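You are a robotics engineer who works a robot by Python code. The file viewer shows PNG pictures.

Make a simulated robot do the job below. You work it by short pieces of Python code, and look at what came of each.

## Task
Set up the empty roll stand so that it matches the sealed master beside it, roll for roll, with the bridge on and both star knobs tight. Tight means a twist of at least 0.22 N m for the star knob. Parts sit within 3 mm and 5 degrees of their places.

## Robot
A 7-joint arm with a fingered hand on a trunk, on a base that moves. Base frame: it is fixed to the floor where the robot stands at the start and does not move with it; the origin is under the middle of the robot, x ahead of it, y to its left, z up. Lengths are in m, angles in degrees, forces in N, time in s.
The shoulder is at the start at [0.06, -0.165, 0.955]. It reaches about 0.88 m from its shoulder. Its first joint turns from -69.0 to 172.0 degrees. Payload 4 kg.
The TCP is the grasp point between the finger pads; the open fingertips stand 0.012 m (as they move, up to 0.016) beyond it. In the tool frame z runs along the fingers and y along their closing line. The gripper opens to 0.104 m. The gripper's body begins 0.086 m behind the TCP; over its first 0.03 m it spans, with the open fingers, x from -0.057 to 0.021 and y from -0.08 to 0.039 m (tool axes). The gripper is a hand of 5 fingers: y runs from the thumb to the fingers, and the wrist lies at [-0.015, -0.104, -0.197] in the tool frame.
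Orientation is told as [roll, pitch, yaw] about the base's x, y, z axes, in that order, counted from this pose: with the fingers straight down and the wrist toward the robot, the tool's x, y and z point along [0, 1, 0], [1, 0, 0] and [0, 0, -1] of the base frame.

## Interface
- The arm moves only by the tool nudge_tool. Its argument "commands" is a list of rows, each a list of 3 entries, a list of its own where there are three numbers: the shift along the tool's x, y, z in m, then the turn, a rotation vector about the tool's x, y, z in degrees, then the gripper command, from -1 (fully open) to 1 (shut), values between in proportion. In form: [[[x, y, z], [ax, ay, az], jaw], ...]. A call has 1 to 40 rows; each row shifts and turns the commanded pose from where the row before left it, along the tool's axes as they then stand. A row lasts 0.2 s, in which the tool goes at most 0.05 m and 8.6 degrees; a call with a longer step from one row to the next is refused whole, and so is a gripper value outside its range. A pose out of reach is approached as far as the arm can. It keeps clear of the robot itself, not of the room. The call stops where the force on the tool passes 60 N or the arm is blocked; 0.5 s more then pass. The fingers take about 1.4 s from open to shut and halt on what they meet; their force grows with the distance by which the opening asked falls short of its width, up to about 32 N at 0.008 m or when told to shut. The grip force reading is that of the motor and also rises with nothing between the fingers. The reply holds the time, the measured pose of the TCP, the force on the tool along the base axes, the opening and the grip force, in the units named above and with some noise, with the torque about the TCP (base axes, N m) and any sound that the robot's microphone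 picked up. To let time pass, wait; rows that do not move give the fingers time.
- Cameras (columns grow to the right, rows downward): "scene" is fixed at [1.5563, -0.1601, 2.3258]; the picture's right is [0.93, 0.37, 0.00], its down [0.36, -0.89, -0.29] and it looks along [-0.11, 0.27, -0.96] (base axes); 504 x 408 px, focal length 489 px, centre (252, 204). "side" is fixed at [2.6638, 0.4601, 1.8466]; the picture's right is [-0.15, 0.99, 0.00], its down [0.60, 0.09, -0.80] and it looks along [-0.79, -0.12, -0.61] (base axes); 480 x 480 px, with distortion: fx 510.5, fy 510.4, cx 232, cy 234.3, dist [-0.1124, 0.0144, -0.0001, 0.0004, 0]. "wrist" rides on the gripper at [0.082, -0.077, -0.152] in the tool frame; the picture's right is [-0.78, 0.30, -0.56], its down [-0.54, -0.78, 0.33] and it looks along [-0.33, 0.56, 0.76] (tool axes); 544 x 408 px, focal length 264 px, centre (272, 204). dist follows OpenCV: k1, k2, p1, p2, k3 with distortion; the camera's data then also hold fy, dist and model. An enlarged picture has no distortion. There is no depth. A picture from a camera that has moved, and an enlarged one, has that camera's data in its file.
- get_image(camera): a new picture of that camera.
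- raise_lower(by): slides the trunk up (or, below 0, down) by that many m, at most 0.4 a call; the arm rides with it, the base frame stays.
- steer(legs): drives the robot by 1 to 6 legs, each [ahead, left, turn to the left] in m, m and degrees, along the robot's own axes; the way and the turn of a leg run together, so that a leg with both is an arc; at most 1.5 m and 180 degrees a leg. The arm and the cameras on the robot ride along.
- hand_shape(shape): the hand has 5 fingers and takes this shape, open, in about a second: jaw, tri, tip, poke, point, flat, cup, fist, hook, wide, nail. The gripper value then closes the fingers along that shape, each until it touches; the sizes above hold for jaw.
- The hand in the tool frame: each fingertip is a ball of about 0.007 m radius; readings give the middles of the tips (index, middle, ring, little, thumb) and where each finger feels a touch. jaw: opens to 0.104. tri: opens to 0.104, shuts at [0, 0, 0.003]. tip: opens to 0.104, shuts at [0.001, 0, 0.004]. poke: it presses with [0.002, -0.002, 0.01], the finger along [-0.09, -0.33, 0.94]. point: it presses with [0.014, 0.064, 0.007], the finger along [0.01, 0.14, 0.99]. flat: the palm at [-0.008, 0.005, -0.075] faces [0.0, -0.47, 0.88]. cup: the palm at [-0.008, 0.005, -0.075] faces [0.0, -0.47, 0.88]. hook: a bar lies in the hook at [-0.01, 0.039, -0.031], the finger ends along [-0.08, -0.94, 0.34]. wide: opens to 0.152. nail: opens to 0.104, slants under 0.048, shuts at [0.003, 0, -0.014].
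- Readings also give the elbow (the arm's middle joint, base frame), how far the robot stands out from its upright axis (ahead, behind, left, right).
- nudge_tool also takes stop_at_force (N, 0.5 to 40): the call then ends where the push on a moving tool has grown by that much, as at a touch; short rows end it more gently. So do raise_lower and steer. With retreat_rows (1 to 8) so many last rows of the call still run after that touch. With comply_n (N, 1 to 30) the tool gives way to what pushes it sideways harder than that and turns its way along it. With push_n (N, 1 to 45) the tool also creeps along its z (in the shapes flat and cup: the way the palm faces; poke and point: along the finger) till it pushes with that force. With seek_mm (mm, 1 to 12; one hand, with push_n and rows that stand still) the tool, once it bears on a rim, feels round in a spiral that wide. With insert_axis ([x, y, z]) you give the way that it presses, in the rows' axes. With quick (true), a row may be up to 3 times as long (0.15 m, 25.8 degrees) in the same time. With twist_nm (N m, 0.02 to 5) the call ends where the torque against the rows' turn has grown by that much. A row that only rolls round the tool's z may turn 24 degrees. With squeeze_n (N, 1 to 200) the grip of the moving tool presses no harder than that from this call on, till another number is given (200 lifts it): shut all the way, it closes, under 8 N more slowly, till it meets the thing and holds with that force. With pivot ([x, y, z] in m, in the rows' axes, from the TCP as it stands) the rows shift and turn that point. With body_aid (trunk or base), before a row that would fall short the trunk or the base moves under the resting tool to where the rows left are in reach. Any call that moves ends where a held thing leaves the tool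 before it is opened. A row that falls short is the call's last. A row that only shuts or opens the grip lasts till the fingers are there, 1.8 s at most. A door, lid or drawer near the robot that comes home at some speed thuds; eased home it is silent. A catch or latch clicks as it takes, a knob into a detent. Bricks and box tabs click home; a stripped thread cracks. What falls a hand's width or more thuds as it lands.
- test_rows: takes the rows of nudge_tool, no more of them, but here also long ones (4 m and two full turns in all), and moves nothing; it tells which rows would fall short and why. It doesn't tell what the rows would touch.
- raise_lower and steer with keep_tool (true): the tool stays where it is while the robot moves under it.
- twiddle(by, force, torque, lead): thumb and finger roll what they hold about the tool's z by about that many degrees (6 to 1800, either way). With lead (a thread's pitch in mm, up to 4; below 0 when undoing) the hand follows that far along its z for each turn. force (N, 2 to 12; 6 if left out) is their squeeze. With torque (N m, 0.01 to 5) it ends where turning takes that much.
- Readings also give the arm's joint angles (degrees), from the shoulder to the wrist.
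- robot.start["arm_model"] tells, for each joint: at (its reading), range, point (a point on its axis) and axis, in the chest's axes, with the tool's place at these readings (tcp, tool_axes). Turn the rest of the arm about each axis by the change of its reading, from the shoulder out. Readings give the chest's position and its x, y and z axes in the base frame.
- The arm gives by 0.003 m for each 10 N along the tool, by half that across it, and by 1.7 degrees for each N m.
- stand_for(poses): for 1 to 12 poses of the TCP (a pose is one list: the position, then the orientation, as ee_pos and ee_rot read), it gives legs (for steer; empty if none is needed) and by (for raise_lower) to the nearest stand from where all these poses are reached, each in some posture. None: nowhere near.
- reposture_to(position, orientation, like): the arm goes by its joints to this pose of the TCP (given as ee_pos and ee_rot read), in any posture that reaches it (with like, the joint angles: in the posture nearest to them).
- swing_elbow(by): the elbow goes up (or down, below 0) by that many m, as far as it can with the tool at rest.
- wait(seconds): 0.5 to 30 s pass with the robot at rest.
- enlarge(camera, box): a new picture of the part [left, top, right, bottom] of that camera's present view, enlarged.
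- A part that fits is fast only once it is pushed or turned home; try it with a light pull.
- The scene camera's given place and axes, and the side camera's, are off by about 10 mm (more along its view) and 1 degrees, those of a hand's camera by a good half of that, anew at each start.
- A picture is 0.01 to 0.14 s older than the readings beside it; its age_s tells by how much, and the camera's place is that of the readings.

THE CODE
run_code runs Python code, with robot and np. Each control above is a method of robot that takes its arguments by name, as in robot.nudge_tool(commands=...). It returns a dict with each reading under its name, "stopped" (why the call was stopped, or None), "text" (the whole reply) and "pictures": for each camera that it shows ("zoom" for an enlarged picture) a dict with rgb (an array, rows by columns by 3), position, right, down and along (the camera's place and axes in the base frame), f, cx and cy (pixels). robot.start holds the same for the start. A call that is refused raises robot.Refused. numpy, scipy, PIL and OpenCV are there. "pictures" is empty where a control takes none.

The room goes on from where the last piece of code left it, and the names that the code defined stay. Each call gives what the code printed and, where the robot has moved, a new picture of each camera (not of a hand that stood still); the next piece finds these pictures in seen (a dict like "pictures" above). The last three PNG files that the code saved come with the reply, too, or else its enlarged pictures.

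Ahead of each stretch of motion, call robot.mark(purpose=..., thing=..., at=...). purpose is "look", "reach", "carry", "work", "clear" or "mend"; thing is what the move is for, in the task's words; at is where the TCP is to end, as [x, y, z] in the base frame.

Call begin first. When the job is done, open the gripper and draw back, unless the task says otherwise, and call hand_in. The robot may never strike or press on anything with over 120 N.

Request:
begin()

```text
The code runs in /workdir/runs/start0.
clock: 0.0
ee_pos: [0.4413, -0.247, 1.1007]
ee_rot: [0.1, 0.1, 0.0]
wrist_force: [-0.1, -0.1, 0.2]
wrist_torque: [0.01, 0.02, 0.02]
gripper_width: 0.1038
grasp_force: 0.0
shape: jaw
fingertips: [[0.0052, 0.058, 0.0028], [-0.0111, 0.0588, 0.0033], [-0.0283, 0.0591, 0.0005], [-0.0434, 0.0578, -0.0182], [-0.0003, -0.0595, 0.0018]]
joint angles: [0.5, 132.4, 34.2, 101.0, 121.2, -75.0, 32.1]
elbow: [0.0752, -0.4049, 1.1934]
trunk travel left (down, up): [-0.45, 0.46]
robot x, y, heading: [0.001, 0.0009, 0.0]
stands out: [0.519, 0.24, 0.24, 0.493]
chest position: [0.0018, -0.003, 0.9555]
chest axes: [[1.0, 0.0, -0.0012], [0.0, 1.0, 0.003], [0.0012, -0.003, 1.0]]
at 0 s; pictures: scene, wrist, side
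```

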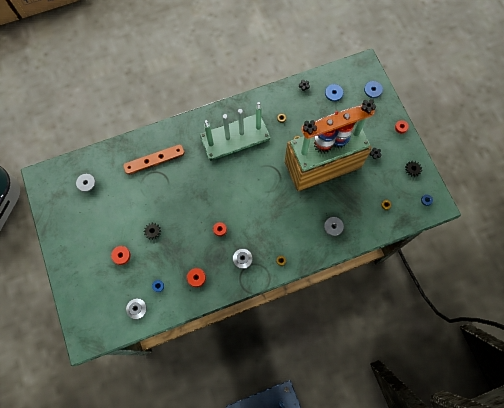

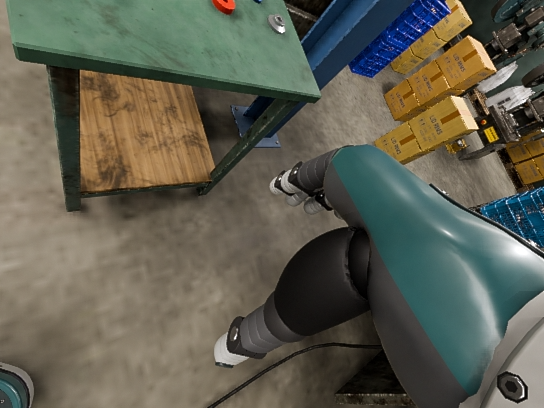

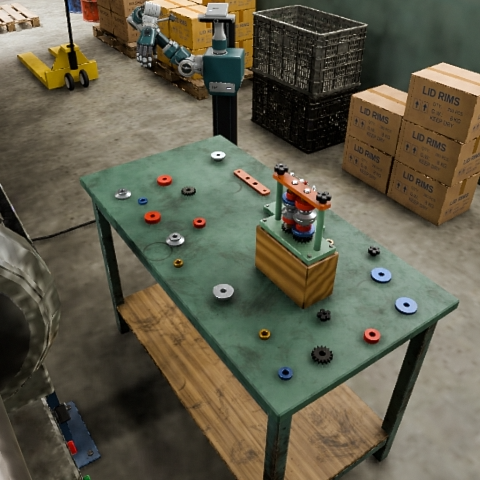

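```python
print(robot.start.keys())
for k,v in robot.start.items():
    if k not in ('pictures','text'): print(k, v)
for c,p in robot.start['pictures'].items():
    print(c, {k:v for k,v in p.items() if k!='rgb'})
r=robot.enlarge(camera='scene', box=[280,85,390,195])
print(r['text'])
p=r['pictures']; print(p.keys()); print({k:(v if k!='rgb' else v.shape) for k,v in p['zoom'].items()})
r=robot.enlarge(camera='side', box=[250,155,350,255])
r=robot.enlarge(camera='scene', box=[190,90,290,170])
```

```text
dict_keys(['stopped', 'text', 'clock', 'ee_pos', 'ee_rot', 'wrist_force', 'wrist_torque', 'gripper_width', 'grasp_force', 'shape', 'fingertips', 'joint angles', 'elbow', 'trunk travel left (down, up)', 'robot x, y, heading', 'stands out', 'chest position', 'chest axes', 'pictures', 'arm_model'])
stopped None
clock 0.0
ee_pos [0.4413, -0.247, 1.1007]
ee_rot [0.1, 0.1, 0.0]
wrist_force [-0.1, -0.1, 0.2]
wrist_torque [0.01, 0.02, 0.02]
gripper_width 0.1038
grasp_force 0.0
shape jaw
fingertips [[0.0052, 0.058, 0.0028], [-0.0111, 0.0588, 0.0033], [-0.0283, 0.0591, 0.0005], [-0.0434, 0.0578, -0.0182], [-0.0003, -0.0595, 0.0018]]
joint angles [0.5, 132.4, 34.2, 101.0, 121.2, -75.0, 32.1]
elbow [0.0752, -0.4049, 1.1934]
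trunk travel left (down, up) [-0.45, 0.46]
robot x, y, heading [0.001, 0.0009, 0.0]
stands out [0.519, 0.24, 0.24, 0.493]
chest position [0.0018, -0.003, 0.9555]
chest axes [[1.0, 0.0, -0.0012], [0.0, 1.0, 0.003], [0.0012, -0.003, 1.0]]
arm_model {'at': [0.48, 132.41, 34.18, 101.03, 121.22, -75.01, 32.05], 'range': [[-66.0, 170.0], [-23.0, 147.0], [-147.0, 147.0], [2.0, 144.0], [-164.0, 164.0], [-115.0, 115.0], [-172.0, 172.0]], 'point': [[0.0588, -0.0921, 0.0003], [0.0588, -0.1621, 0.0005], [0.0582, -0.2372, 0.0695], [0.0731, -0.4049, 0.2389], [0.159, -0.3652, 0.283], [0.3351, -0.2533, 0.3448], [0.3682, -0.2536, 0.3009]], 'axis': [[0.0, -1.0, 0.003], [-1.0, 0.0, -0.0096], [-0.0065, -0.7363, 0.6766], [-0.5677, 0.5597, 0.6037], [0.8093, 0.5141, 0.2843], [0.4235, -0.8459, 0.324], [0.6026, -0.004, -0.7981]], 'slides': [False, False, False, False, False, False, False], 'tcp': [0.4397, -0.2393, 0.1476], 'tool_axes': [[0.0, 1.0, -0.005], [1.0, 0.0, 0.001], [0.001, -0.005, -1.0]]}
scene {'position': array([ 1.5563, -0.1601,  2.3258]), 'right': array([0.9281, 0.3724, 0.    ]), 'down': array([ 0.3558, -0.8868, -0.295 ]), 'along': array([-0.1098,  0.2737, -0.9555]), 'f': 489.4, 'cx': 252.0, 'cy': 204.0, 'age_s': 0.04}
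wrist {'position': array([ 0.3658, -0.1659,  1.2522]), 'right': array([ 0.2967, -0.7774,  0.5547]), 'down': array([-0.7765, -0.5345, -0.3337]), 'along': array([ 0.5559, -0.3317, -0.7622]), 'f': 264.2, 'cx': 272.0, 'cy': 204.0, 'age_s': 0.046}
side {'position': array([2.6638, 0.4601, 1.8466]), 'right': array([-0.1453,  0.9894,  0.    ]), 'down': array([ 0.6002,  0.0881, -0.795 ]), 'along': array([-0.7866, -0.1155, -0.6066]), 'f': 510.5, 'cx': 232.0, 'cy': 234.3, 'fy': 510.4, 'dist': array([-1.124e-01,  1.440e-02, -1.000e-04,  4.000e-04,  0.000e+00]), 'model': 'radial', 'age_s': 0.048}
3.71 times; it has an f, cx and cy of its own
dict_keys(['zoom'])
{'position': array([ 1.5563, -0.1601,  2.3258]), 'right': array([0.9281, 0.3724, 0.    ]), 'down': array([ 0.3558, -0.8868, -0.295 ]), 'along': array([-0.1098,  0.2737, -0.9555]), 'f': 1815.2, 'cx': -55.9, 'cy': 441.4, 'age_s': 0.04, 'rgb': (408, 504, 3)}
at 0 s; pictures: 002_zoom.png, 003_zoom.png, 004_zoom.png
```

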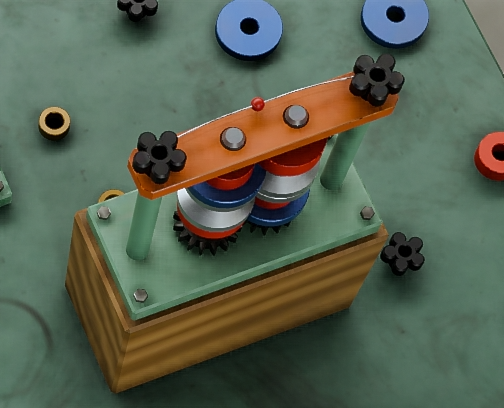

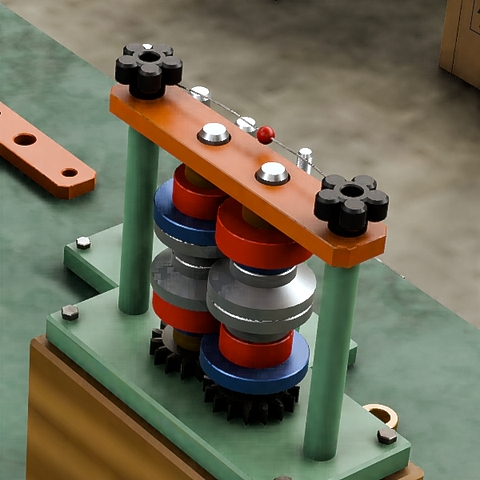

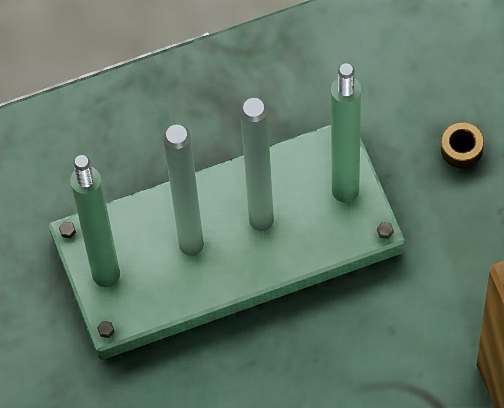

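```python
from PIL import Image
import cv2
def Z(cam, box, name=None, scale=2):
    r=robot.enlarge(camera=cam, box=box)
    p=r['pictures']['zoom']
    if name:
        im=Image.fromarray(p['rgb'])
        im=im.resize((int(im.width*scale),int(im.height*scale)),Image.LANCZOS)
        im.save(name)
    return p
zs_master=Z('side',[262,168,342,248],'a.png')
zc_master=Z('scene',[296,96,380,164],'b.png')
```

```text
at 0 s; pictures: a.png, b.png
```

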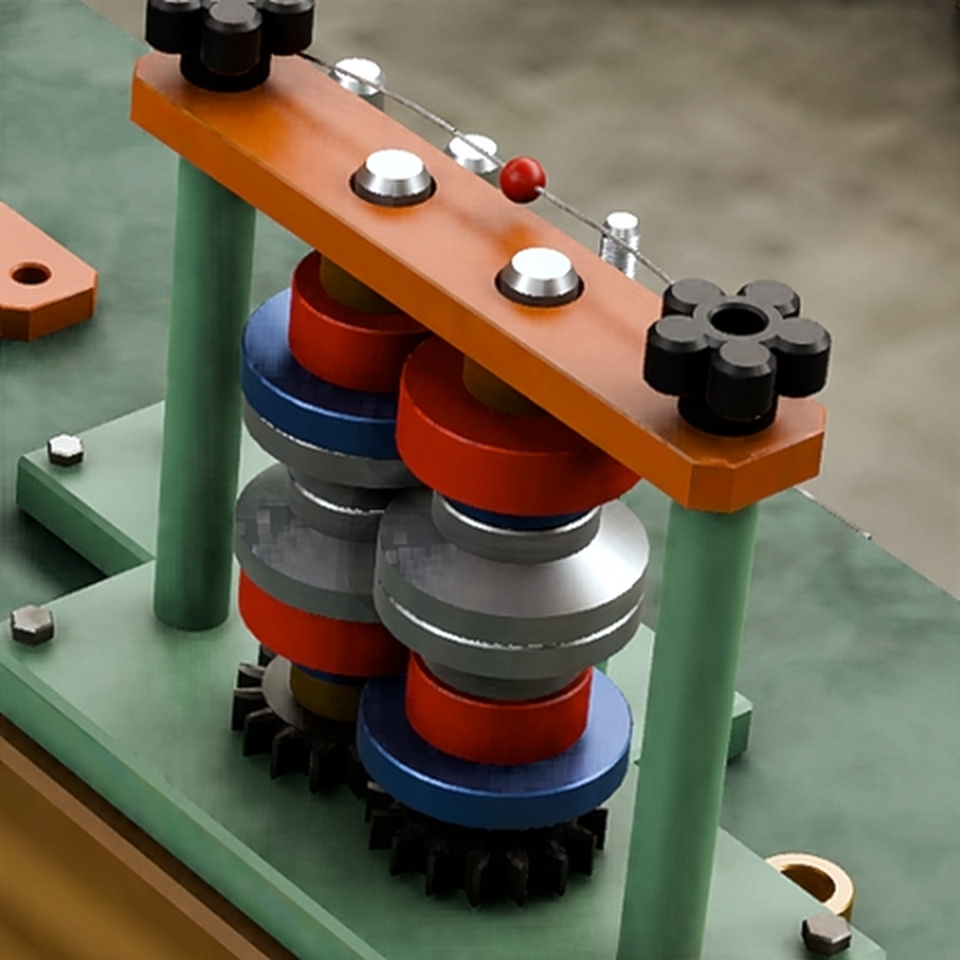

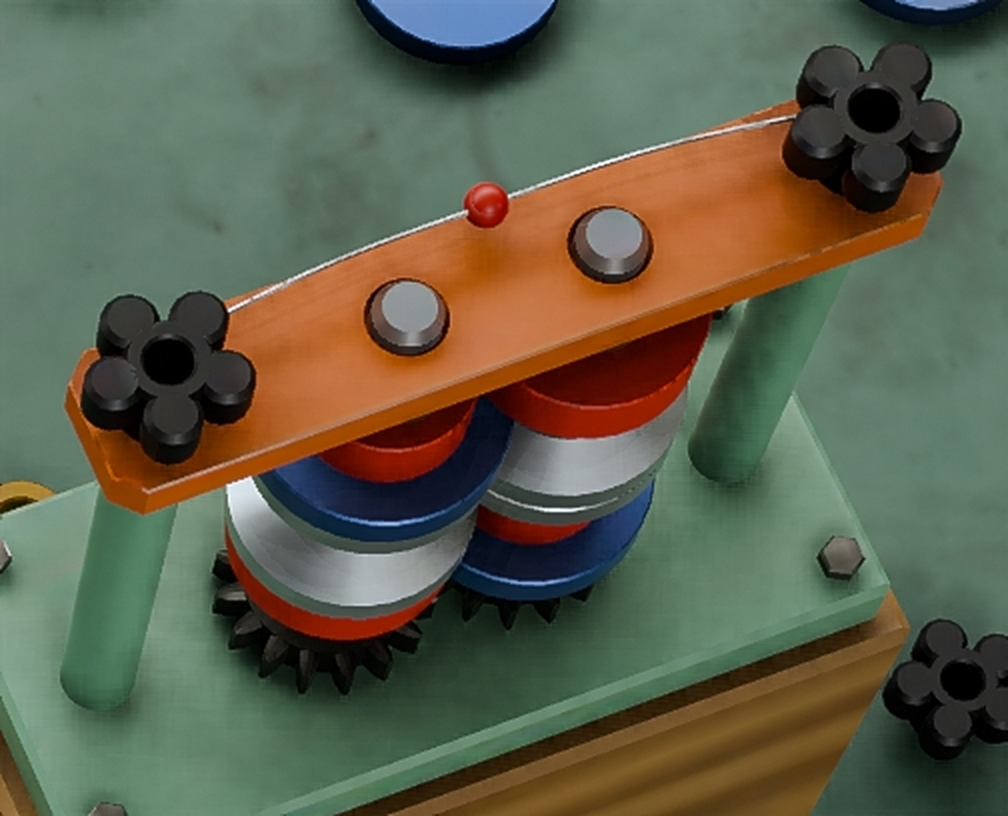

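```python
parts_px={ # name: (scene px, side px)
'coneA':((85,182),(218,156)),
'redL1':((121,255),(164,180)),
'gear1':((152,231),(188,190)),
'blueS1':((158,286),(143,201)),
'coneB':((136,308),(122,194)),
'redL2':((196,277),(152,217)),
'redS1':((220,229),(199,222)),
'coneC':((242,258),(175,239)),
'brass1':((281,260),(178,262)),
'coneD':((334,226),(223,291)),
'brass2':((386,204),(265,334)),
'blueS2':((427,200),(285,373)),
'gear2':((413,169),(321,354)),
'redS2':((402,127),(372,335)),
'blueL1':((374,89),(406,305)),
'blueL2':((334,92),(381,274)),
'knob1':((304,86),(374,250)),
'knob2':((376,153),(324,315)),
'brass3':((282,118),(329,242)),
'brass4':((301,138),(329,242)),
}
from PIL import ImageDraw
ZS={};ZC={}
def crop_zoom(cam,c,half=17):
    # at least 6x
    W,H=(504,408) if cam=='scene' else (480,480)
    w,h=W/6,H/6
    l=min(max(c[0]-w/2,0),W-w); t=min(max(c[1]-h/2,0),H-h)
    p=robot.enlarge(camera=cam,box=[l,t,l+w,t+h])['pictures']['zoom']
    return p,(l,t)
tiles_s=[];tiles_c=[]
for n,(a,b) in parts_px.items():
    p,o=crop_zoom('scene',a); ZC[n]=p
    im=Image.fromarray(p['rgb']); cx,cy=(a[0]-o[0])*6,(a[1]-o[1])*6
    t=im.crop((int(cx-90),int(cy-90),int(cx+90),int(cy+90))).resize((270,270),Image.LANCZOS); ImageDraw.Draw(t).text((3,3),n,fill='yellow'); tiles_c.append(t)
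    p,o=crop_zoom('side',b); ZS[n]=p
    im=Image.fromarray(p['rgb']); cx,cy=(b[0]-o[0])*6,(b[1]-o[1])*6
    t=im.crop((int(cx-100),int(cy-100),int(cx+100),int(cy+100))).resize((270,270),Image.LANCZOS); ImageDraw.Draw(t).text((3,3),n,fill='yellow'); tiles_s.append(t)
def sheet(tiles,nc,name):
    w,h=tiles[0].size; nr=(len(tiles)+nc-1)//nc
    S=Image.new('RGB',(w*nc,h*nr))
    for i,t in enumerate(tiles): S.paste(t,((i%nc)*w,(i//nc)*h))
    S.save(name)
sheet(tiles_c,5,'a.png'); sheet(tiles_s,5,'b.png')
```

```text
at 0 s; pictures: a.png, b.png
```

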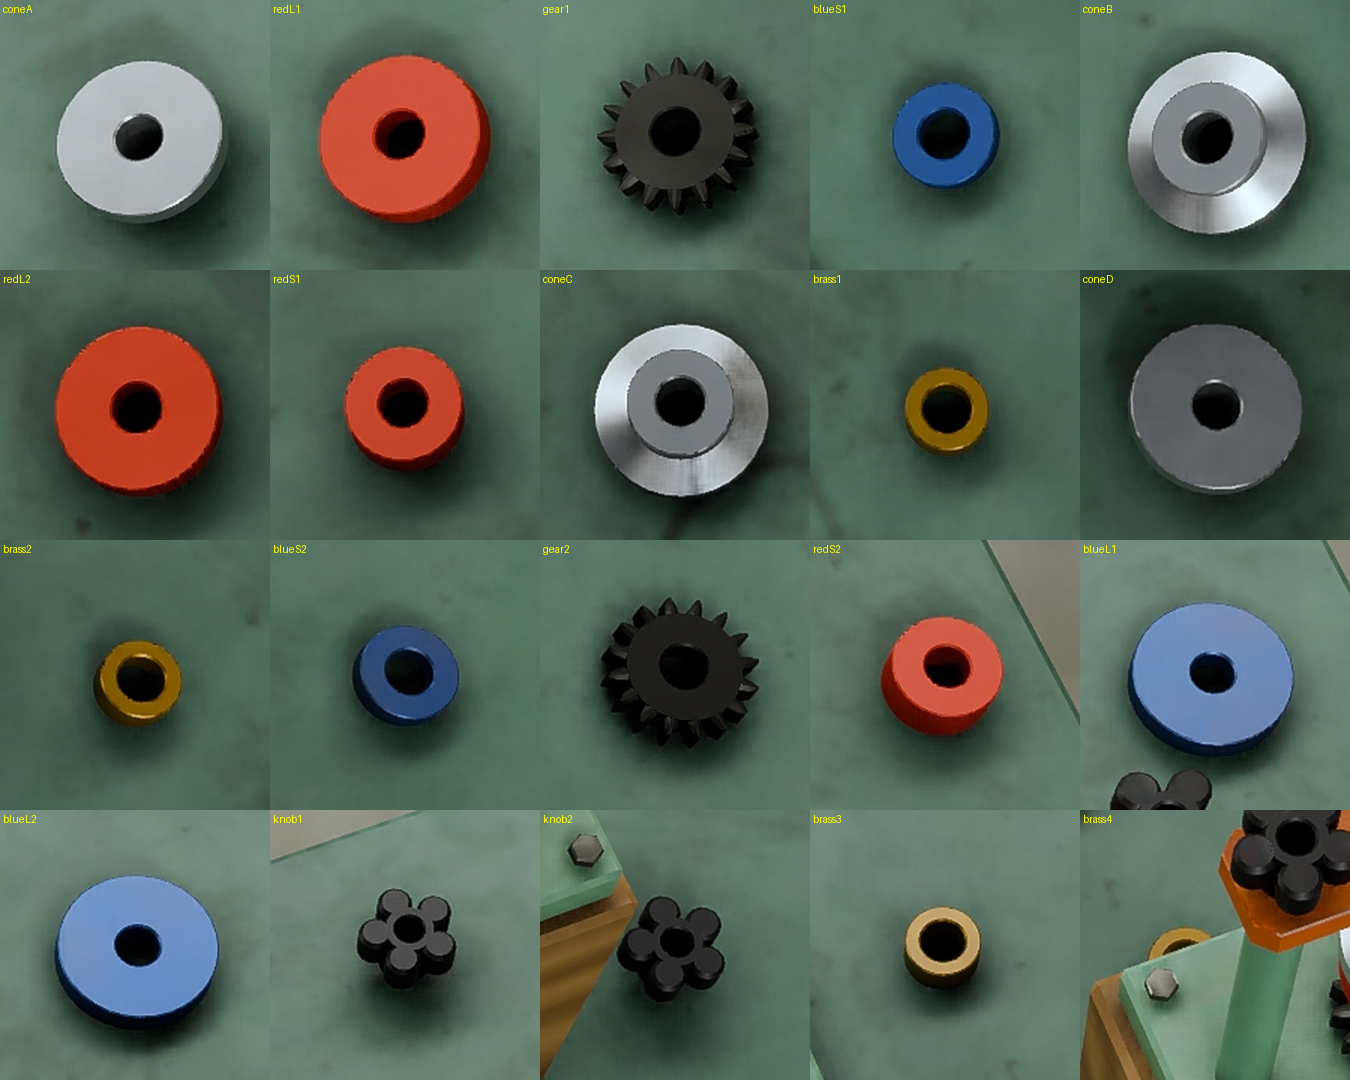

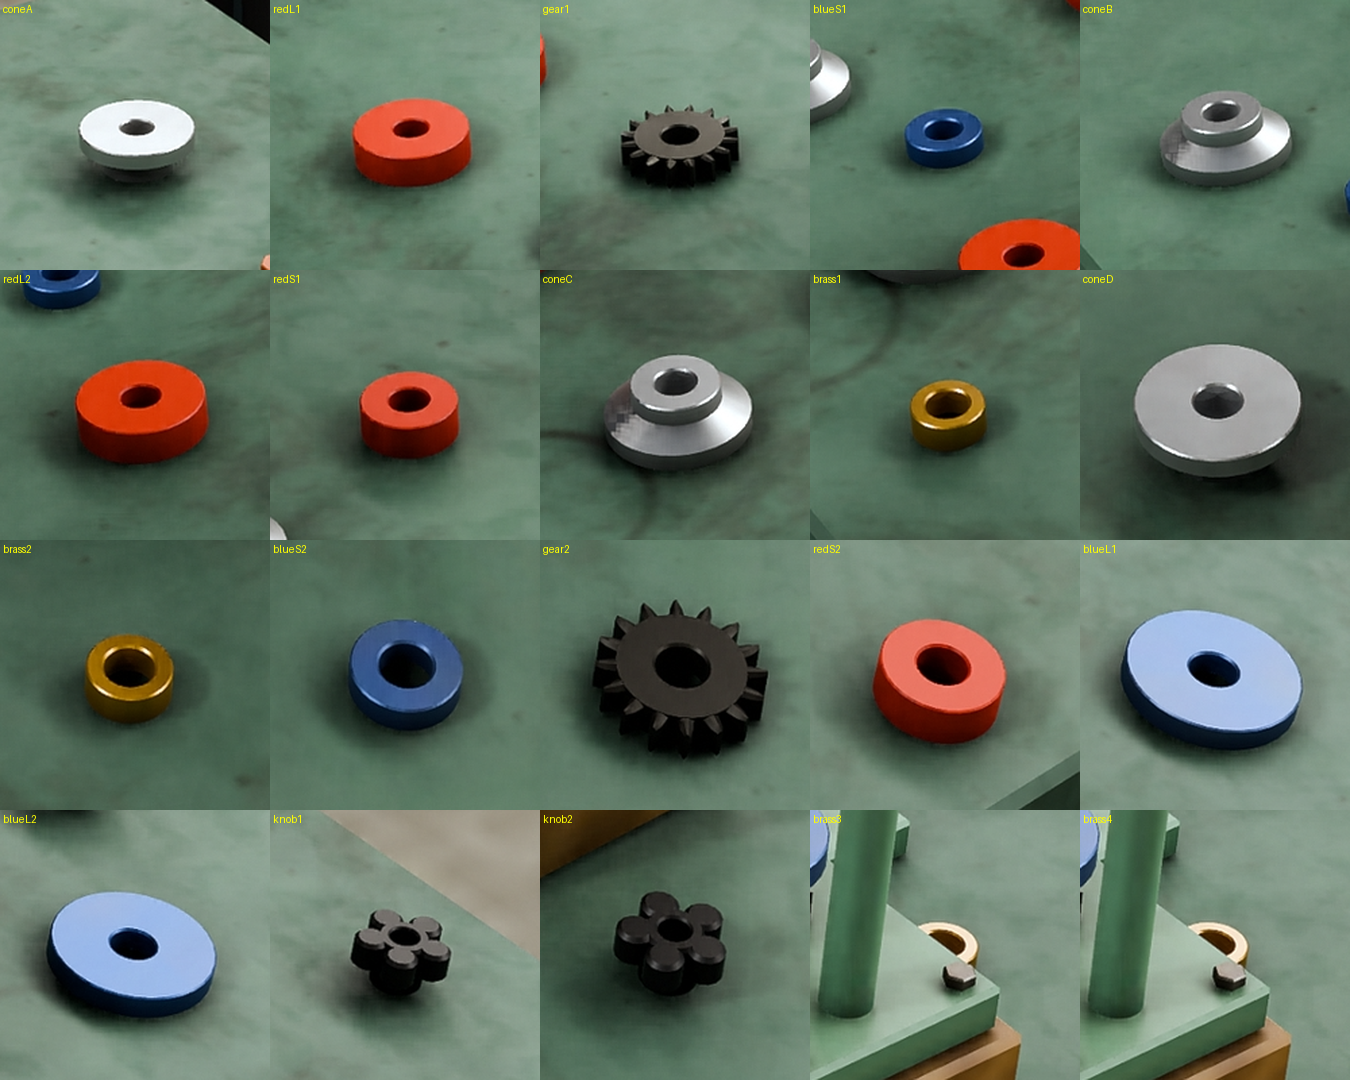

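```python
import numpy as np, cv2
from scipy.spatial.transform import Rotation as Rot
from scipy.optimize import least_squares
np.set_printoptions(precision=4,suppress=True,linewidth=160)
def camR(p): 
    M=np.array([p['right'],p['down'],p['along']],float)
    u,s,vt=np.linalg.svd(M); return u@vt
def ray(p,uv):
    if p.get('dist') is not None:
        K=np.array([[p['f'],0,p['cx']],[0,p.get('fy',p['f']),p['cy']],[0,0,1]])
        xy=cv2.undistortPoints(np.array([[uv]],float),K,np.array(p['dist']))[0,0]
    else: xy=[(uv[0]-p['cx'])/p['f'],(uv[1]-p['cy'])/p.get('fy',p['f'])]
    d=camR(p).T@np.array([xy[0],xy[1],1.]); return np.array(p['position'],float),d/np.linalg.norm(d)
def proj(p,X):
    X=np.atleast_2d(X); c=(X-np.array(p['position']))@camR(p).T
    x=c[:,0]/c[:,2]; y=c[:,1]/c[:,2]
    if p.get('dist') is not None:
        k1,k2,p1,p2,k3=p['dist']; r2=x*x+y*y; s=1+k1*r2+k2*r2*r2+k3*r2**3
        x,y=x*s+2*p1*x*y+p2*(r2+2*x*x), y*s+p1*(r2+2*y*y)+2*p2*x*y
    return np.stack([p['f']*x+p['cx'],p.get('fy',p['f'])*y+p['cy']],1)
def tri(rays):
    A=np.zeros((3,3));b=np.zeros(3)
    for o,d in rays:
        M=np.eye(3)-np.outer(d,d);A+=M;b+=M@o
    X=np.linalg.solve(A,b)
    return X,[np.linalg.norm(np.cross(X-o,d)) for o,d in rays]
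def onz(p,uv,z):
    o,d=ray(p,uv); return o+d*(z-o[2])/d[2]
SC=robot.start['pictures']['scene'];SD=robot.start['pictures']['side']
for n,(a,b) in parts_px.items():
    X,e=tri([ray(SC,a),ray(SD,b)]); print(n,X,np.round(e[0]*2,4))
for n,a,b in [('c1',(21,168),(221,135)),('c2',(72,364),(80,178)),('c3',(461,214),(277,416)),('c4',(372,49),(459,301))]:
    X,e=tri([ray(SC,a),ray(SD,b)]); print(n,X,np.round(e[0]*2,4))
for c,f in (('scene','a.png'),('side','b.png')):
    im=Image.fromarray(robot.start['pictures'][c]['rgb']); im.resize((im.width*5//2,im.height*5//2),Image.LANCZOS).save(f)
```

```text
coneA [0.8603 0.1353 0.8468] 0.0056
redL1 [ 1.0733 -0.035   0.8469] 0.0059
gear1 [1.1288 0.0693 0.8464] 0.0065
blueS1 [ 1.217  -0.0769  0.8423] 0.009
coneB [ 1.1857 -0.1626  0.8451] 0.004
redL2 [ 1.3149 -0.0128  0.8489] 0.0028
redS1 [1.3243 0.1513 0.8518] 0.0031
coneC [1.4219 0.0928 0.8489] 0.0028
brass1 [1.535  0.1299 0.853 ] 0.0015
coneD [1.6495 0.2864 0.864 ] 0.0011
brass2 [1.7792 0.4173 0.8531] 0.0033
blueS2 [1.8954 0.4771 0.8538] 0.0048
gear2 [1.8249 0.5617 0.8533] 0.005
redS2 [1.7484 0.6904 0.8566] 0.0032
blueL1 [1.6199 0.7937 0.8515] 0.0046
blueL2 [1.4973 0.7343 0.8498] 0.0029
knob1 [1.3946 0.7178 0.855 ] 0.0023
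knob2 [1.6968 0.5672 0.8602] 0.0048
brass3 [1.3675 0.5795 0.8501] 0.0015
brass4 [1.4462 0.5469 0.8922] 0.0613
c1 [0.6309 0.1072 0.8253] 0.0107
c2 [ 1.0785 -0.3738  0.8313] 0.0087
c3 [2.0097 0.471  0.8481] 0.0123
c4 [1.5654 0.9551 0.834 ] 0.004
at 0 s; pictures: a.png, b.png
```

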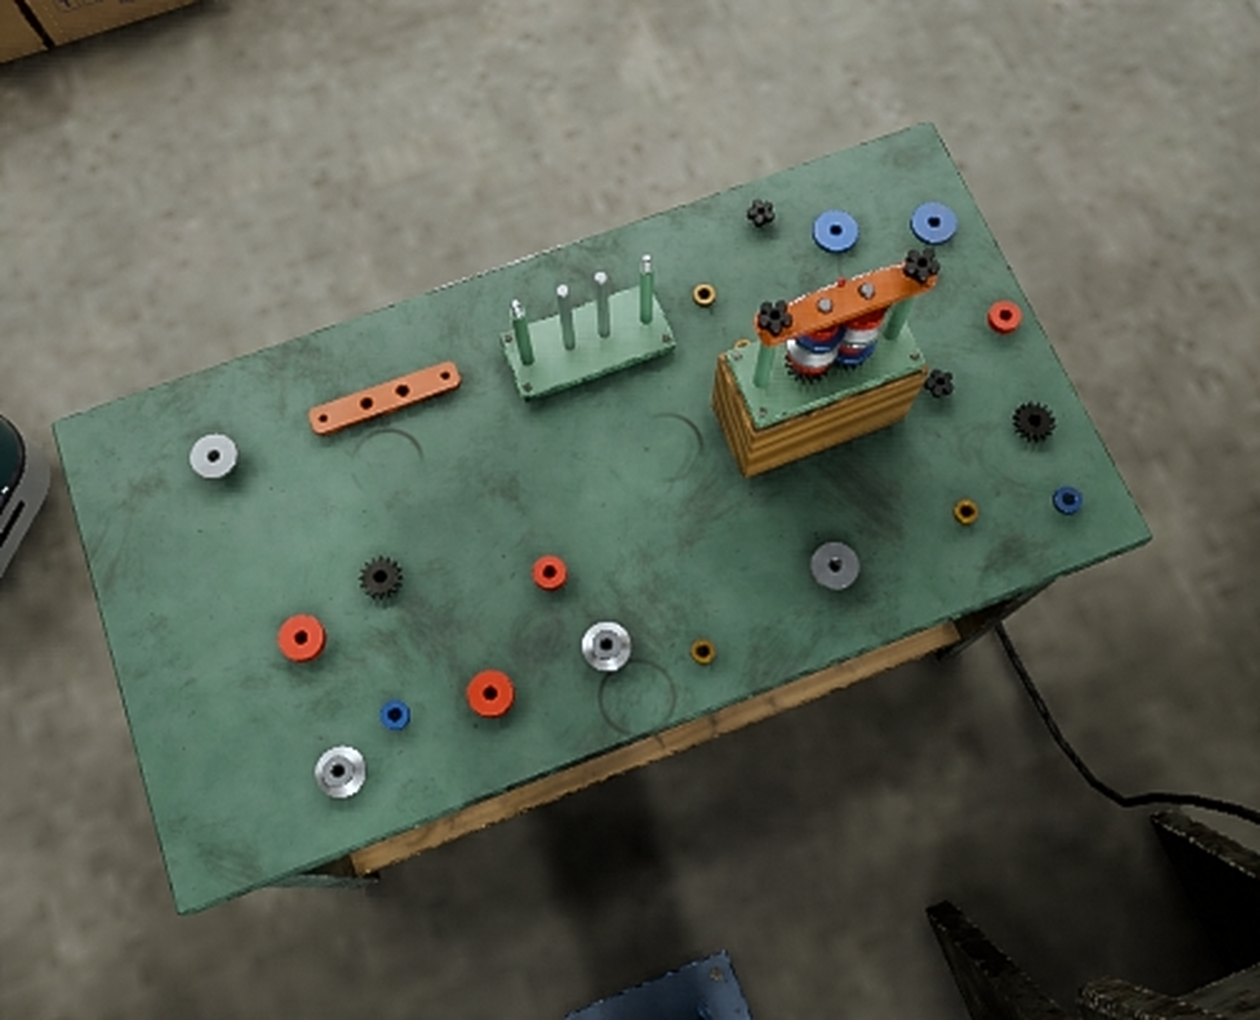

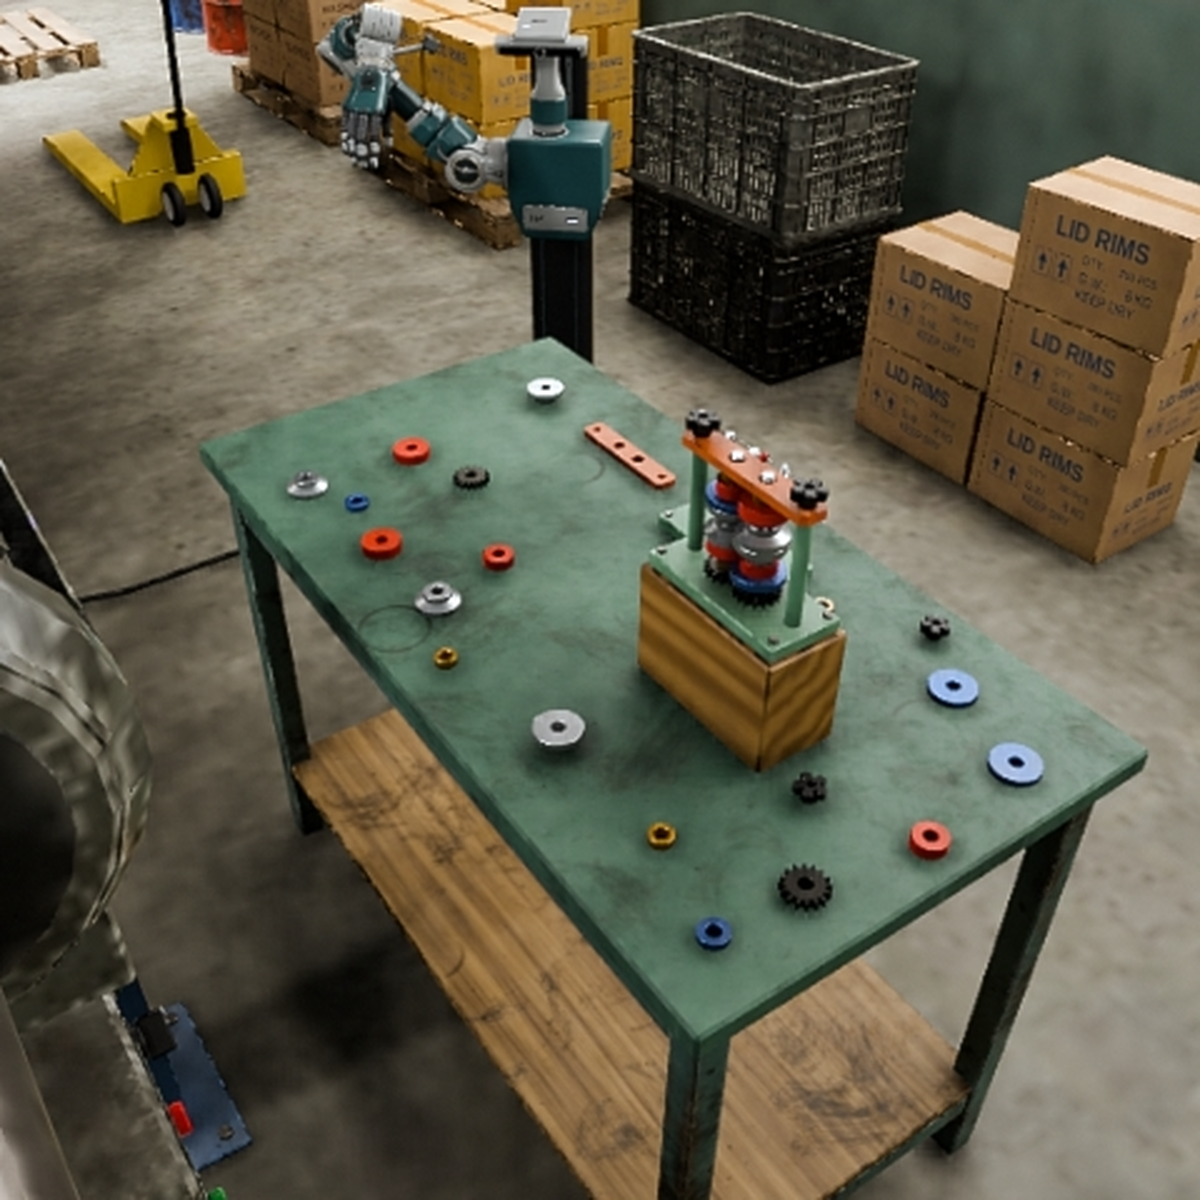

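```python
from scipy import ndimage as ndi
def adj(p,d):
    """camera p with correction d=(dx,dy,dz,rx,ry,rz) in base axes"""
    q=dict(p); R=Rot.from_rotvec(d[3:]).as_matrix(); M=camR(p)@R.T
    q['position']=np.array(p['position'])+d[:3]; q['right'],q['down'],q['along']=M
    return q
def circ(c,r,ang):
    return np.stack([c[0]+r*np.cos(ang),c[1]+r*np.sin(ang),np.full(len(ang),c[2])],1)
def prep(p,s=1.0):
    k='_g%.1f'%s
    if k not in p: p[k]=np.stack([ndi.gaussian_filter(p['rgb'][...,i].astype(float),s) for i in range(3)],-1)
    return p[k]
def samp(img,uv):
    # pixel centres at +0.5
    return np.stack([ndi.map_coordinates(img[...,i],[uv[...,1]-0.5,uv[...,0]-0.5],order=1,mode='nearest') for i in range(img.shape[2])],-1)
def edge_search(img,uv,nrm,w,bias=0.5):
    t=np.arange(-w,w+0.01,0.5)
    P=uv[:,None,:]+t[None,:,None]*nrm[:,None,:]
    S=samp(img,P); G=np.linalg.norm(S[:,2:]-S[:,:-2],axis=2); tt=t[1:-1]
    i=np.argmax(G*(1-bias*(tt/w)**2),1); ii=np.clip(i,1,len(tt)-2); k=np.arange(len(i))
    a,b,c=G[k,ii-1],G[k,ii],G[k,ii+1]
    off=np.clip(0.5*(a-c)/(a-2*b+c-1e-9),-1,1)*0.5
    H,W=img.shape[:2]
    ok=(i>0)&(i<len(tt)-1)&(uv[:,0]>w)&(uv[:,0]<W-w)&(uv[:,1]>w)&(uv[:,1]<H-w)
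    return uv+(tt[ii]+off)[:,None]*nrm, b*ok
def overlay(p,curves,name=None,scale=2,pts=None,crop=None):
    im=Image.fromarray(p['rgb']).resize((int(p['rgb'].shape[1]*scale),int(p['rgb'].shape[0]*scale)),Image.LANCZOS); d=ImageDraw.Draw(im)
    for C in curves:
        for u in proj(p,C)*scale: d.ellipse([u[0]-0.8,u[1]-0.8,u[0]+0.8,u[1]+0.8],fill=(255,255,0))
    if pts is not None:
        for u in np.array(pts)*scale: d.ellipse([u[0]-0.8,u[1]-0.8,u[0]+0.8,u[1]+0.8],fill=(0,255,255))
    if crop is not None: im=im.crop([int(x*scale) for x in crop])
    if name: im.save(name)
    return im
# colour masks -> outlines
def outline(p,c0,kind):
    im=prep(p,0.8); R,G,B=im[...,0],im[...,1],im[...,2]; S=R+G+B+30
    f={'red':(R-G)/S-0.08,'blue':(B-G)/S-0.03,'brass':(R-G)/S+0.01}[kind]
    m=ndi.binary_fill_holes(ndi.binary_closing(f>0,iterations=2)); L,n=ndi.label(m)
    l=L[int(c0[1]),int(c0[0])]
    cs,_=cv2.findContours((L==l).astype(np.uint8),cv2.RETR_EXTERNAL,cv2.CHAIN_APPROX_NONE)
    h=max(cs,key=len)[:,0,:].astype(float)+0.5
    t=np.roll(h,-4,0)-np.roll(h,4,0); n_=np.stack([t[:,1],-t[:,0]],1); n_/=np.linalg.norm(n_,axis=1)[:,None]+1e-9
    e,g=edge_search(im,h[::3],n_[::3],2.5)
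    return e[g>3]
P0={n:tri([ray(SC,a),ray(SD,b)])[0] for n,(a,b) in parts_px.items()}
cyl=[n for n in P0 if n[:3] in('red','blu','bra') and n!='brass4']
OL={}
for n in cyl:
    kind='red' if n[0]=='r' else 'blue' if n[1]=='l' else 'brass'
    for cam,Zs in (('c',ZC),('s',ZS)):
        if n=='brass3' and cam=='s': continue
        OL[n,cam]=outline(Zs[n],proj(Zs[n],P0[n])[0],kind)
def sil_res(p,e,c,prof):
    """signed px distance of points e from convex silhouette of revolved profile"""
    a=np.linspace(0,2*np.pi,96,endpoint=False)
    U=np.vstack([proj(p,circ((c[0],c[1],c[2]+z),r,a)) for r,z in prof])
    th=np.linspace(0,2*np.pi,180,endpoint=False); D=np.stack([np.cos(th),np.sin(th)],1)
    sup=(U@D.T).max(0)
    return (e@D.T-sup).max(1)
def cprof(r,h,ch=0.0007): return [(r-ch,0),(r,ch),(r,h-ch),(r-ch,h)]
types=['redL','redS','blueL','blueS','brass']
def unpack(x):
    return x[:6],x[6:12],x[12],{t:x[13+2*i:15+2*i] for i,t in enumerate(types)},{n:x[23+2*i:25+2*i] for i,n in enumerate(cyl)}
def fres(x):
    dc,ds,zt,dim,xy=unpack(x); r=[]
    for (n,cam),e in OL.items():
        p=adj(ZC[n],dc) if cam=='c' else adj(ZS[n],ds)
        r.append(sil_res(p,e,[*xy[n],zt],cprof(*dim[n[:-1]]))*0.5)
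    r.append(np.r_[dc[:3]/0.008,dc[3:]/0.012,ds[:3]/0.008,ds[3:]/0.012])
    return np.concatenate(r)
x0=np.r_[np.zeros(12),0.836,[0.029,0.018,0.019,0.018,0.029,0.01,0.018,0.01,0.013,0.014],np.concatenate([P0[n][:2] for n in cyl])]
s=least_squares(fres,x0,x_scale=0.001,loss='soft_l1')
dc,ds,zt,dim,xy=unpack(s.x); print(dc,ds,zt,dim,np.sqrt(np.mean(s.fun**2))*2)
for (n,cam),e in OL.items():
    p=adj(ZC[n],dc) if cam=='c' else adj(ZS[n],ds)
    r=sil_res(p,e,[*xy[n],zt],cprof(*dim[n[:-1]])); print(n,cam,xy[n],len(e),round(r.mean(),2),round(r.std(),2))
```

```text
[ 0.0009 -0.0019 -0.0003 -0.0014  0.0132 -0.0088] [-0.0009  0.0019  0.0003 -0.0033  0.0057  0.0022] 0.8409722226095286 {'redL': array([0.0273, 0.0167]), 'redS': array([0.0201, 0.017 ]), 'blueL': array([0.0298, 0.0115]), 'blueS': array([0.0169, 0.011 ]), 'brass': array([0.0138, 0.0131])} 0.4516325717082482
redL1 c [ 1.0568 -0.0383] 106 0.07 0.32
redL1 s [ 1.0568 -0.0383] 79 -0.11 0.21
blueS1 c [ 1.2018 -0.082 ] 56 -0.04 0.49
blueS1 s [ 1.2018 -0.082 ] 52 -0.09 0.37
redL2 c [ 1.3001 -0.017 ] 103 0.02 0.41
redL2 s [ 1.3001 -0.017 ] 90 -0.09 0.32
redS1 c [1.3089 0.1476] 74 0.2 0.41
redS1 s [1.3089 0.1476] 72 -0.13 0.29
brass1 c [1.5203 0.1246] 46 -0.26 0.85
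brass1 s [1.5203 0.1246] 56 -0.0 0.52
brass2 c [1.7672 0.4109] 49 0.0 0.56
brass2 s [1.7672 0.4109] 65 0.14 0.42
blueS2 c [1.8824 0.473 ] 60 0.06 0.5
blueS2 s [1.8824 0.473 ] 76 0.01 0.48
redS2 c [1.7362 0.6874] 74 0.01 0.32
redS2 s [1.7362 0.6874] 93 -0.11 0.34
blueL1 c [1.6083 0.7907] 95 -0.07 0.44
blueL1 s [1.6083 0.7907] 113 -0.0 0.51
blueL2 c [1.4876 0.7309] 91 0.08 0.37
blueL2 s [1.4876 0.7309] 100 -0.02 0.46
brass3 c [1.3547 0.5765] 50 -0.12 0.62
at 0 s; pictures: none, as the robot has not moved
```

```python
def Zc(cam,c,name=None,scale=2):
    p,o=crop_zoom(cam,c)
    if name: Image.fromarray(p['rgb']).resize((int(p['rgb'].shape[1]*scale),int(p['rgb'].shape[0]*scale)),Image.LANCZOS).save(name)
    return p
ZC['stand']=Zc('scene',(236,130),'a.png',2.5)
ZS['stand']=Zc('side',(298,200),'b.png',2.5)
ZC['bridge']=Zc('scene',(154,159),'c.png',2)
ZS['bridge']=Zc('side',(252,182))
```

```text
at 0 s; pictures: a.png, b.png, c.png
```

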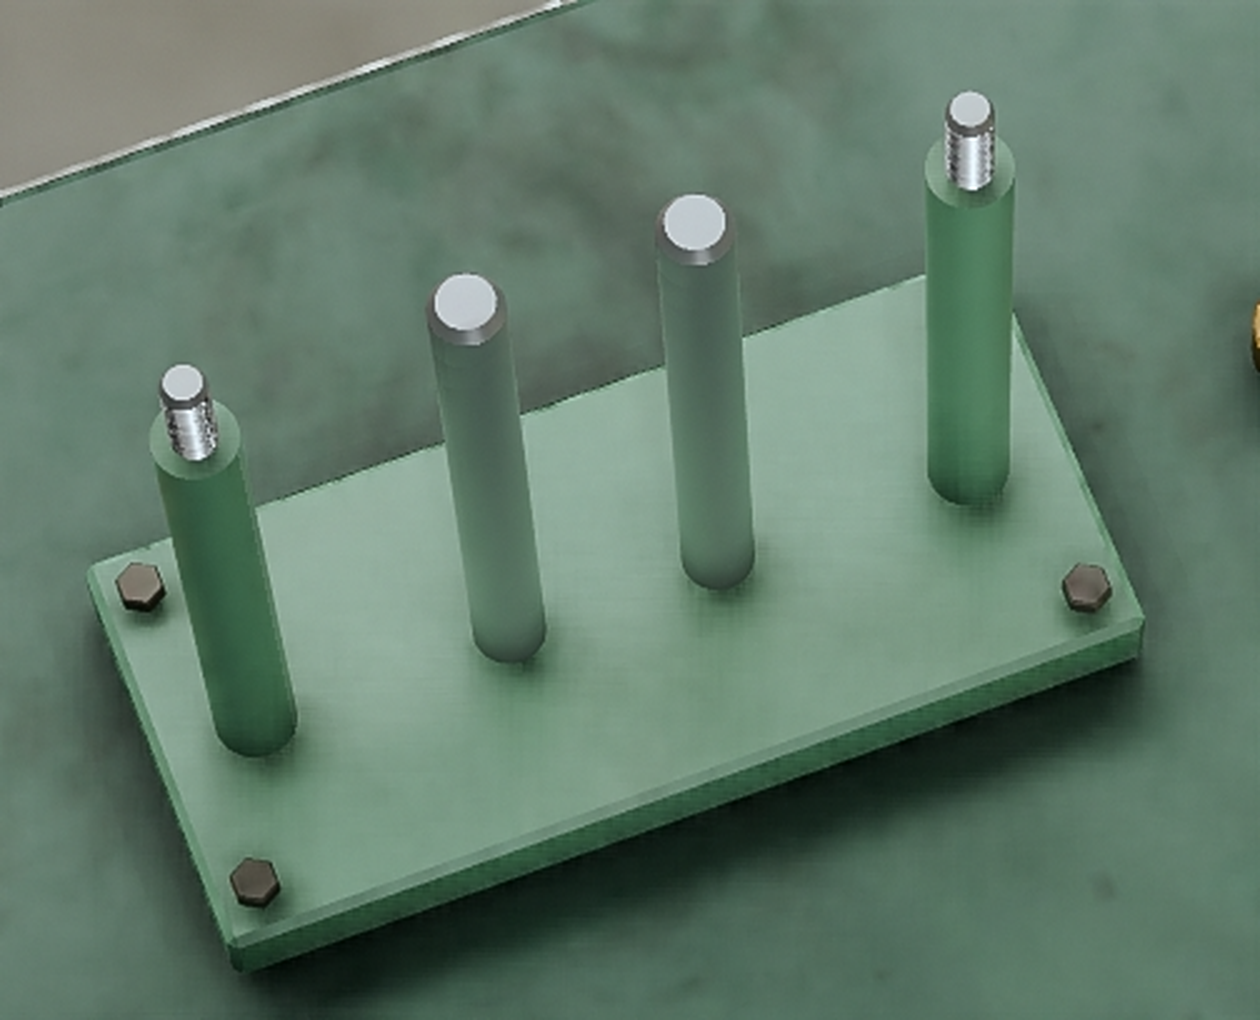

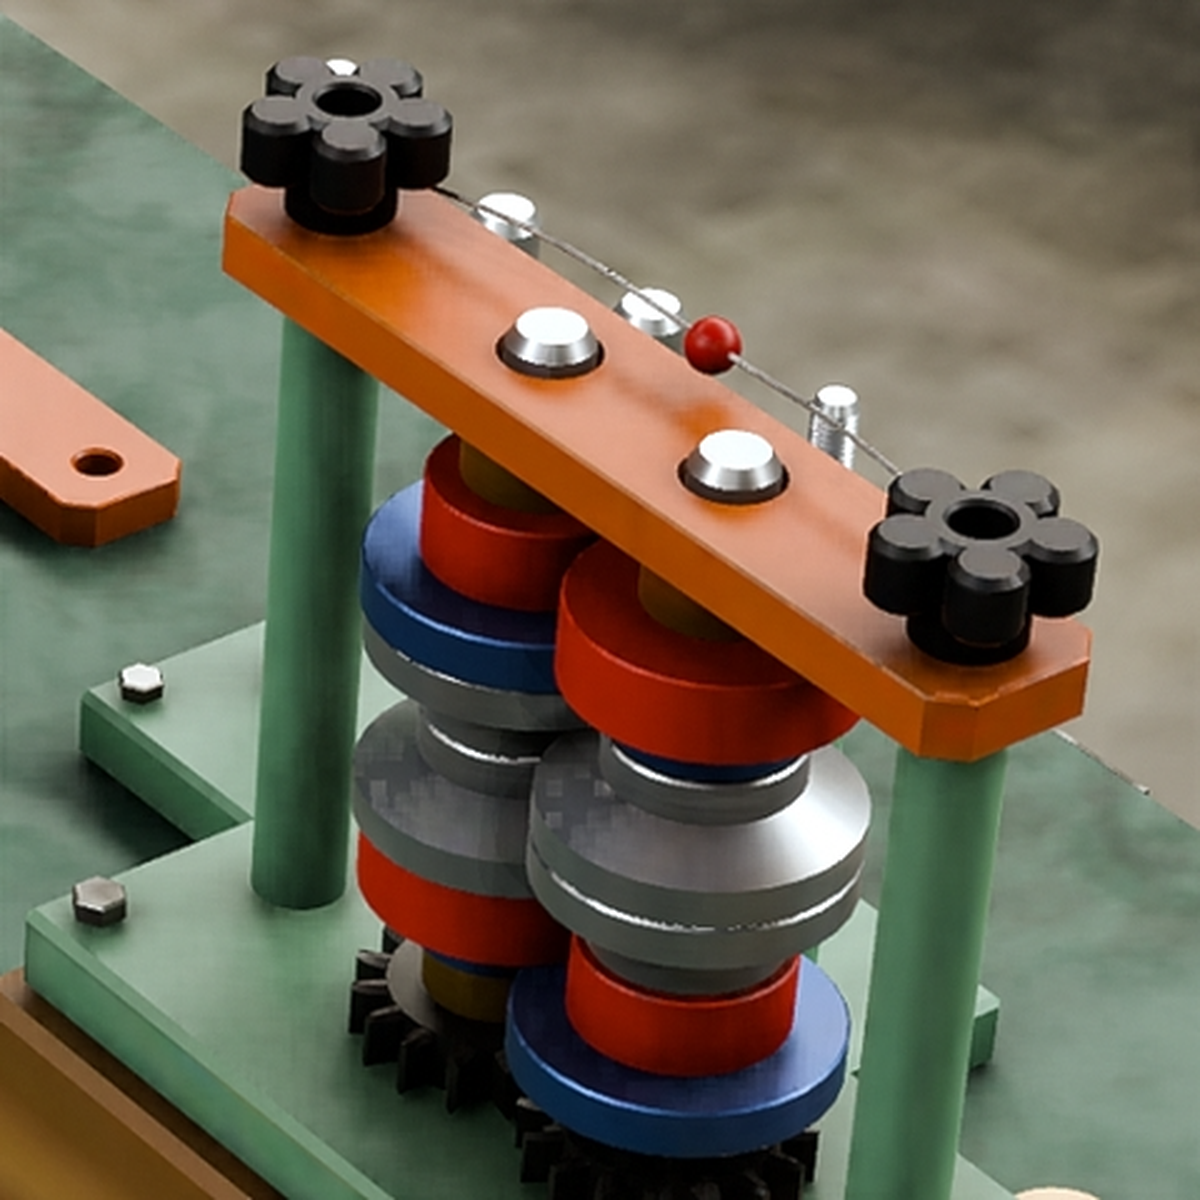

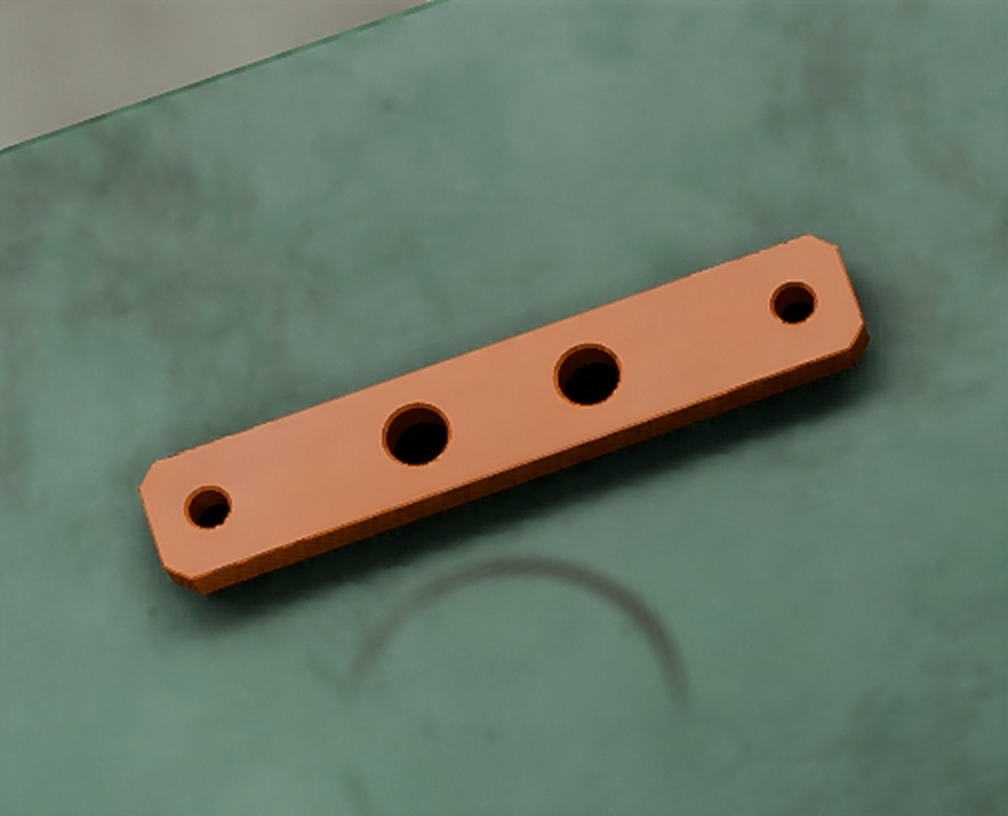

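```python
ZC['master']=zc_master; ZS['master']=zs_master
def T2(kc,a,sa,ks,b,sb):
    X,e=tri([ray(adj(ZC[kc],dc),np.array(a)/sa),ray(adj(ZS[ks],ds),np.array(b)/sb)]); return X,round(e[0]*2,4)
F={}
for n,a,b in [('P1',(183,383),(340,68)),('A',(466,302),(506,208)),('B',(694,222),(651,303)),('P2',(970,109),(837,396)),('bolt',(255,880),(141,678))]:
    X,e=T2('stand',a,2.5,'stand',b,2.5); F[n]=X; print(n,X,e,'h',X[2]-zt)
for n,a,b in [('mA',(410,308),(552,325)),('mB',(612,235),(735,449)),('mK1',(168,357),(349,99)),('mK2',(876,106),(982,518))]:
    X,e=T2('master',a,2,'stand',b,2.5); F[n]=X; print(n,X,e,'h',X[2]-zt)
X,e=T2('bridge',(793,302),2,'stand',(97,462),2.5); print('bridge hole',X,e,X[2]-zt); zb=X[2]
BH=[onz(adj(ZC['bridge'],dc),np.array(a)/2,zb) for a in [(208,507),(416,434),(587,374),(793,302)]]
print(np.array(BH),[np.linalg.norm(BH[i+1]-BH[i]) for i in range(3)])
print([np.linalg.norm((F[a]-F[b])[:2]) for a,b in (('P1','A'),('A','B'),('B','P2'))])
for a,b in ((F['P1'],F['P2']),(BH[0],BH[3]),(F['mK1'],F['mK2'])): print(np.degrees(np.arctan2(*(b-a)[1::-1])))
# heights along verticals
def zline(p,uv,xy):
    o,d=ray(p,uv); t=((np.array(xy)-o[:2])@d[:2])/(d[:2]@d[:2]); X=o+t*d; return X[2],np.linalg.norm(X[:2]-xy)
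ps=adj(ZC['stand'],dc)
for n,uv in [('P1',(255,720)),('A',(509,628)),('B',(717,556)),('P2',(968,468)),('P1',(195,438)),('P2',(970,168))]:
    z,e=zline(ps,np.array(uv)/2.5,F[n][:2]); print(n,z-zt,e)
print('plate',[onz(ps,np.array(a)/2.5,zt+0.014) for a in [(88,570),(232,947),(1144,622)]])
print('bridge outline',[onz(adj(ZC['bridge'],dc),np.array(a)/2,zb) for a in [(155,463),(810,235),(194,578),(852,346),(139,490),(836,246)]])
```

```text
P1 [1.1738 0.4008 1.02  ] 0.0003 h 0.1790412474051415
A [1.2174 0.4404 1.0128] 0.0004 h 0.17183515651053272
B [1.2531 0.473  1.0129] 0.0003 h 0.1719201831773718
P2 [1.2968 0.5125 1.0199] 0.0005 h 0.17892278609649392
bolt [1.1889 0.3642 0.8644] 0.0004 h 0.023390670038782924
mA [1.5198 0.4544 1.1648] 0.0003 h 0.32385361708047156
mB [1.5554 0.487  1.1646] 0.0004 h 0.32357958790993235
mK1 [1.4759 0.4154 1.1819] 0.0009 h 0.34087785016095484
mK2 [1.5992 0.5269 1.1822] 0.0009 h 0.3412248253036536
bridge hole [1.0796 0.3438 0.8539] 0.0007 0.012947627002976914
[[0.9562 0.2325 0.8539]
 [0.9998 0.272  0.8539]
 [1.0358 0.3047 0.8539]
 [1.0795 0.3442 0.8539]] [np.float64(0.058773971644876355), np.float64(0.04862826873235877), np.float64(0.0589311829236365)]
[np.float64(0.058837726334240864), np.float64(0.048416826652647627), np.float64(0.05889492987616389)]
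42.25686854903014
42.186576062569245
42.103982728248916
P1 0.01983153591167297 0.0005929199382650515
A 0.020903450521699396 0.0004674604612053935
B 0.01995581396145818 0.00037486862793936304
P2 0.019927745467074542 0.0003908309166858343
P1 0.1553623043736665 1.4491830607284308e-05
P2 0.15530011886908834 1.866739477077319e-05
plate [array([1.1236, 0.4227, 0.855 ]), array([1.1879, 0.3516, 0.855 ]), array([1.3448, 0.4943, 0.855 ])]
bridge outline [array([0.9373, 0.2389, 0.8539]), array([1.0758, 0.3641, 0.8539]), array([0.9616, 0.2126, 0.8539]), array([1.0998, 0.3381, 0.8539]), array([0.9366, 0.2302, 0.8539]), array([1.0837, 0.3636, 0.8539])]
at 0 s; pictures: none, as the robot has not moved
```

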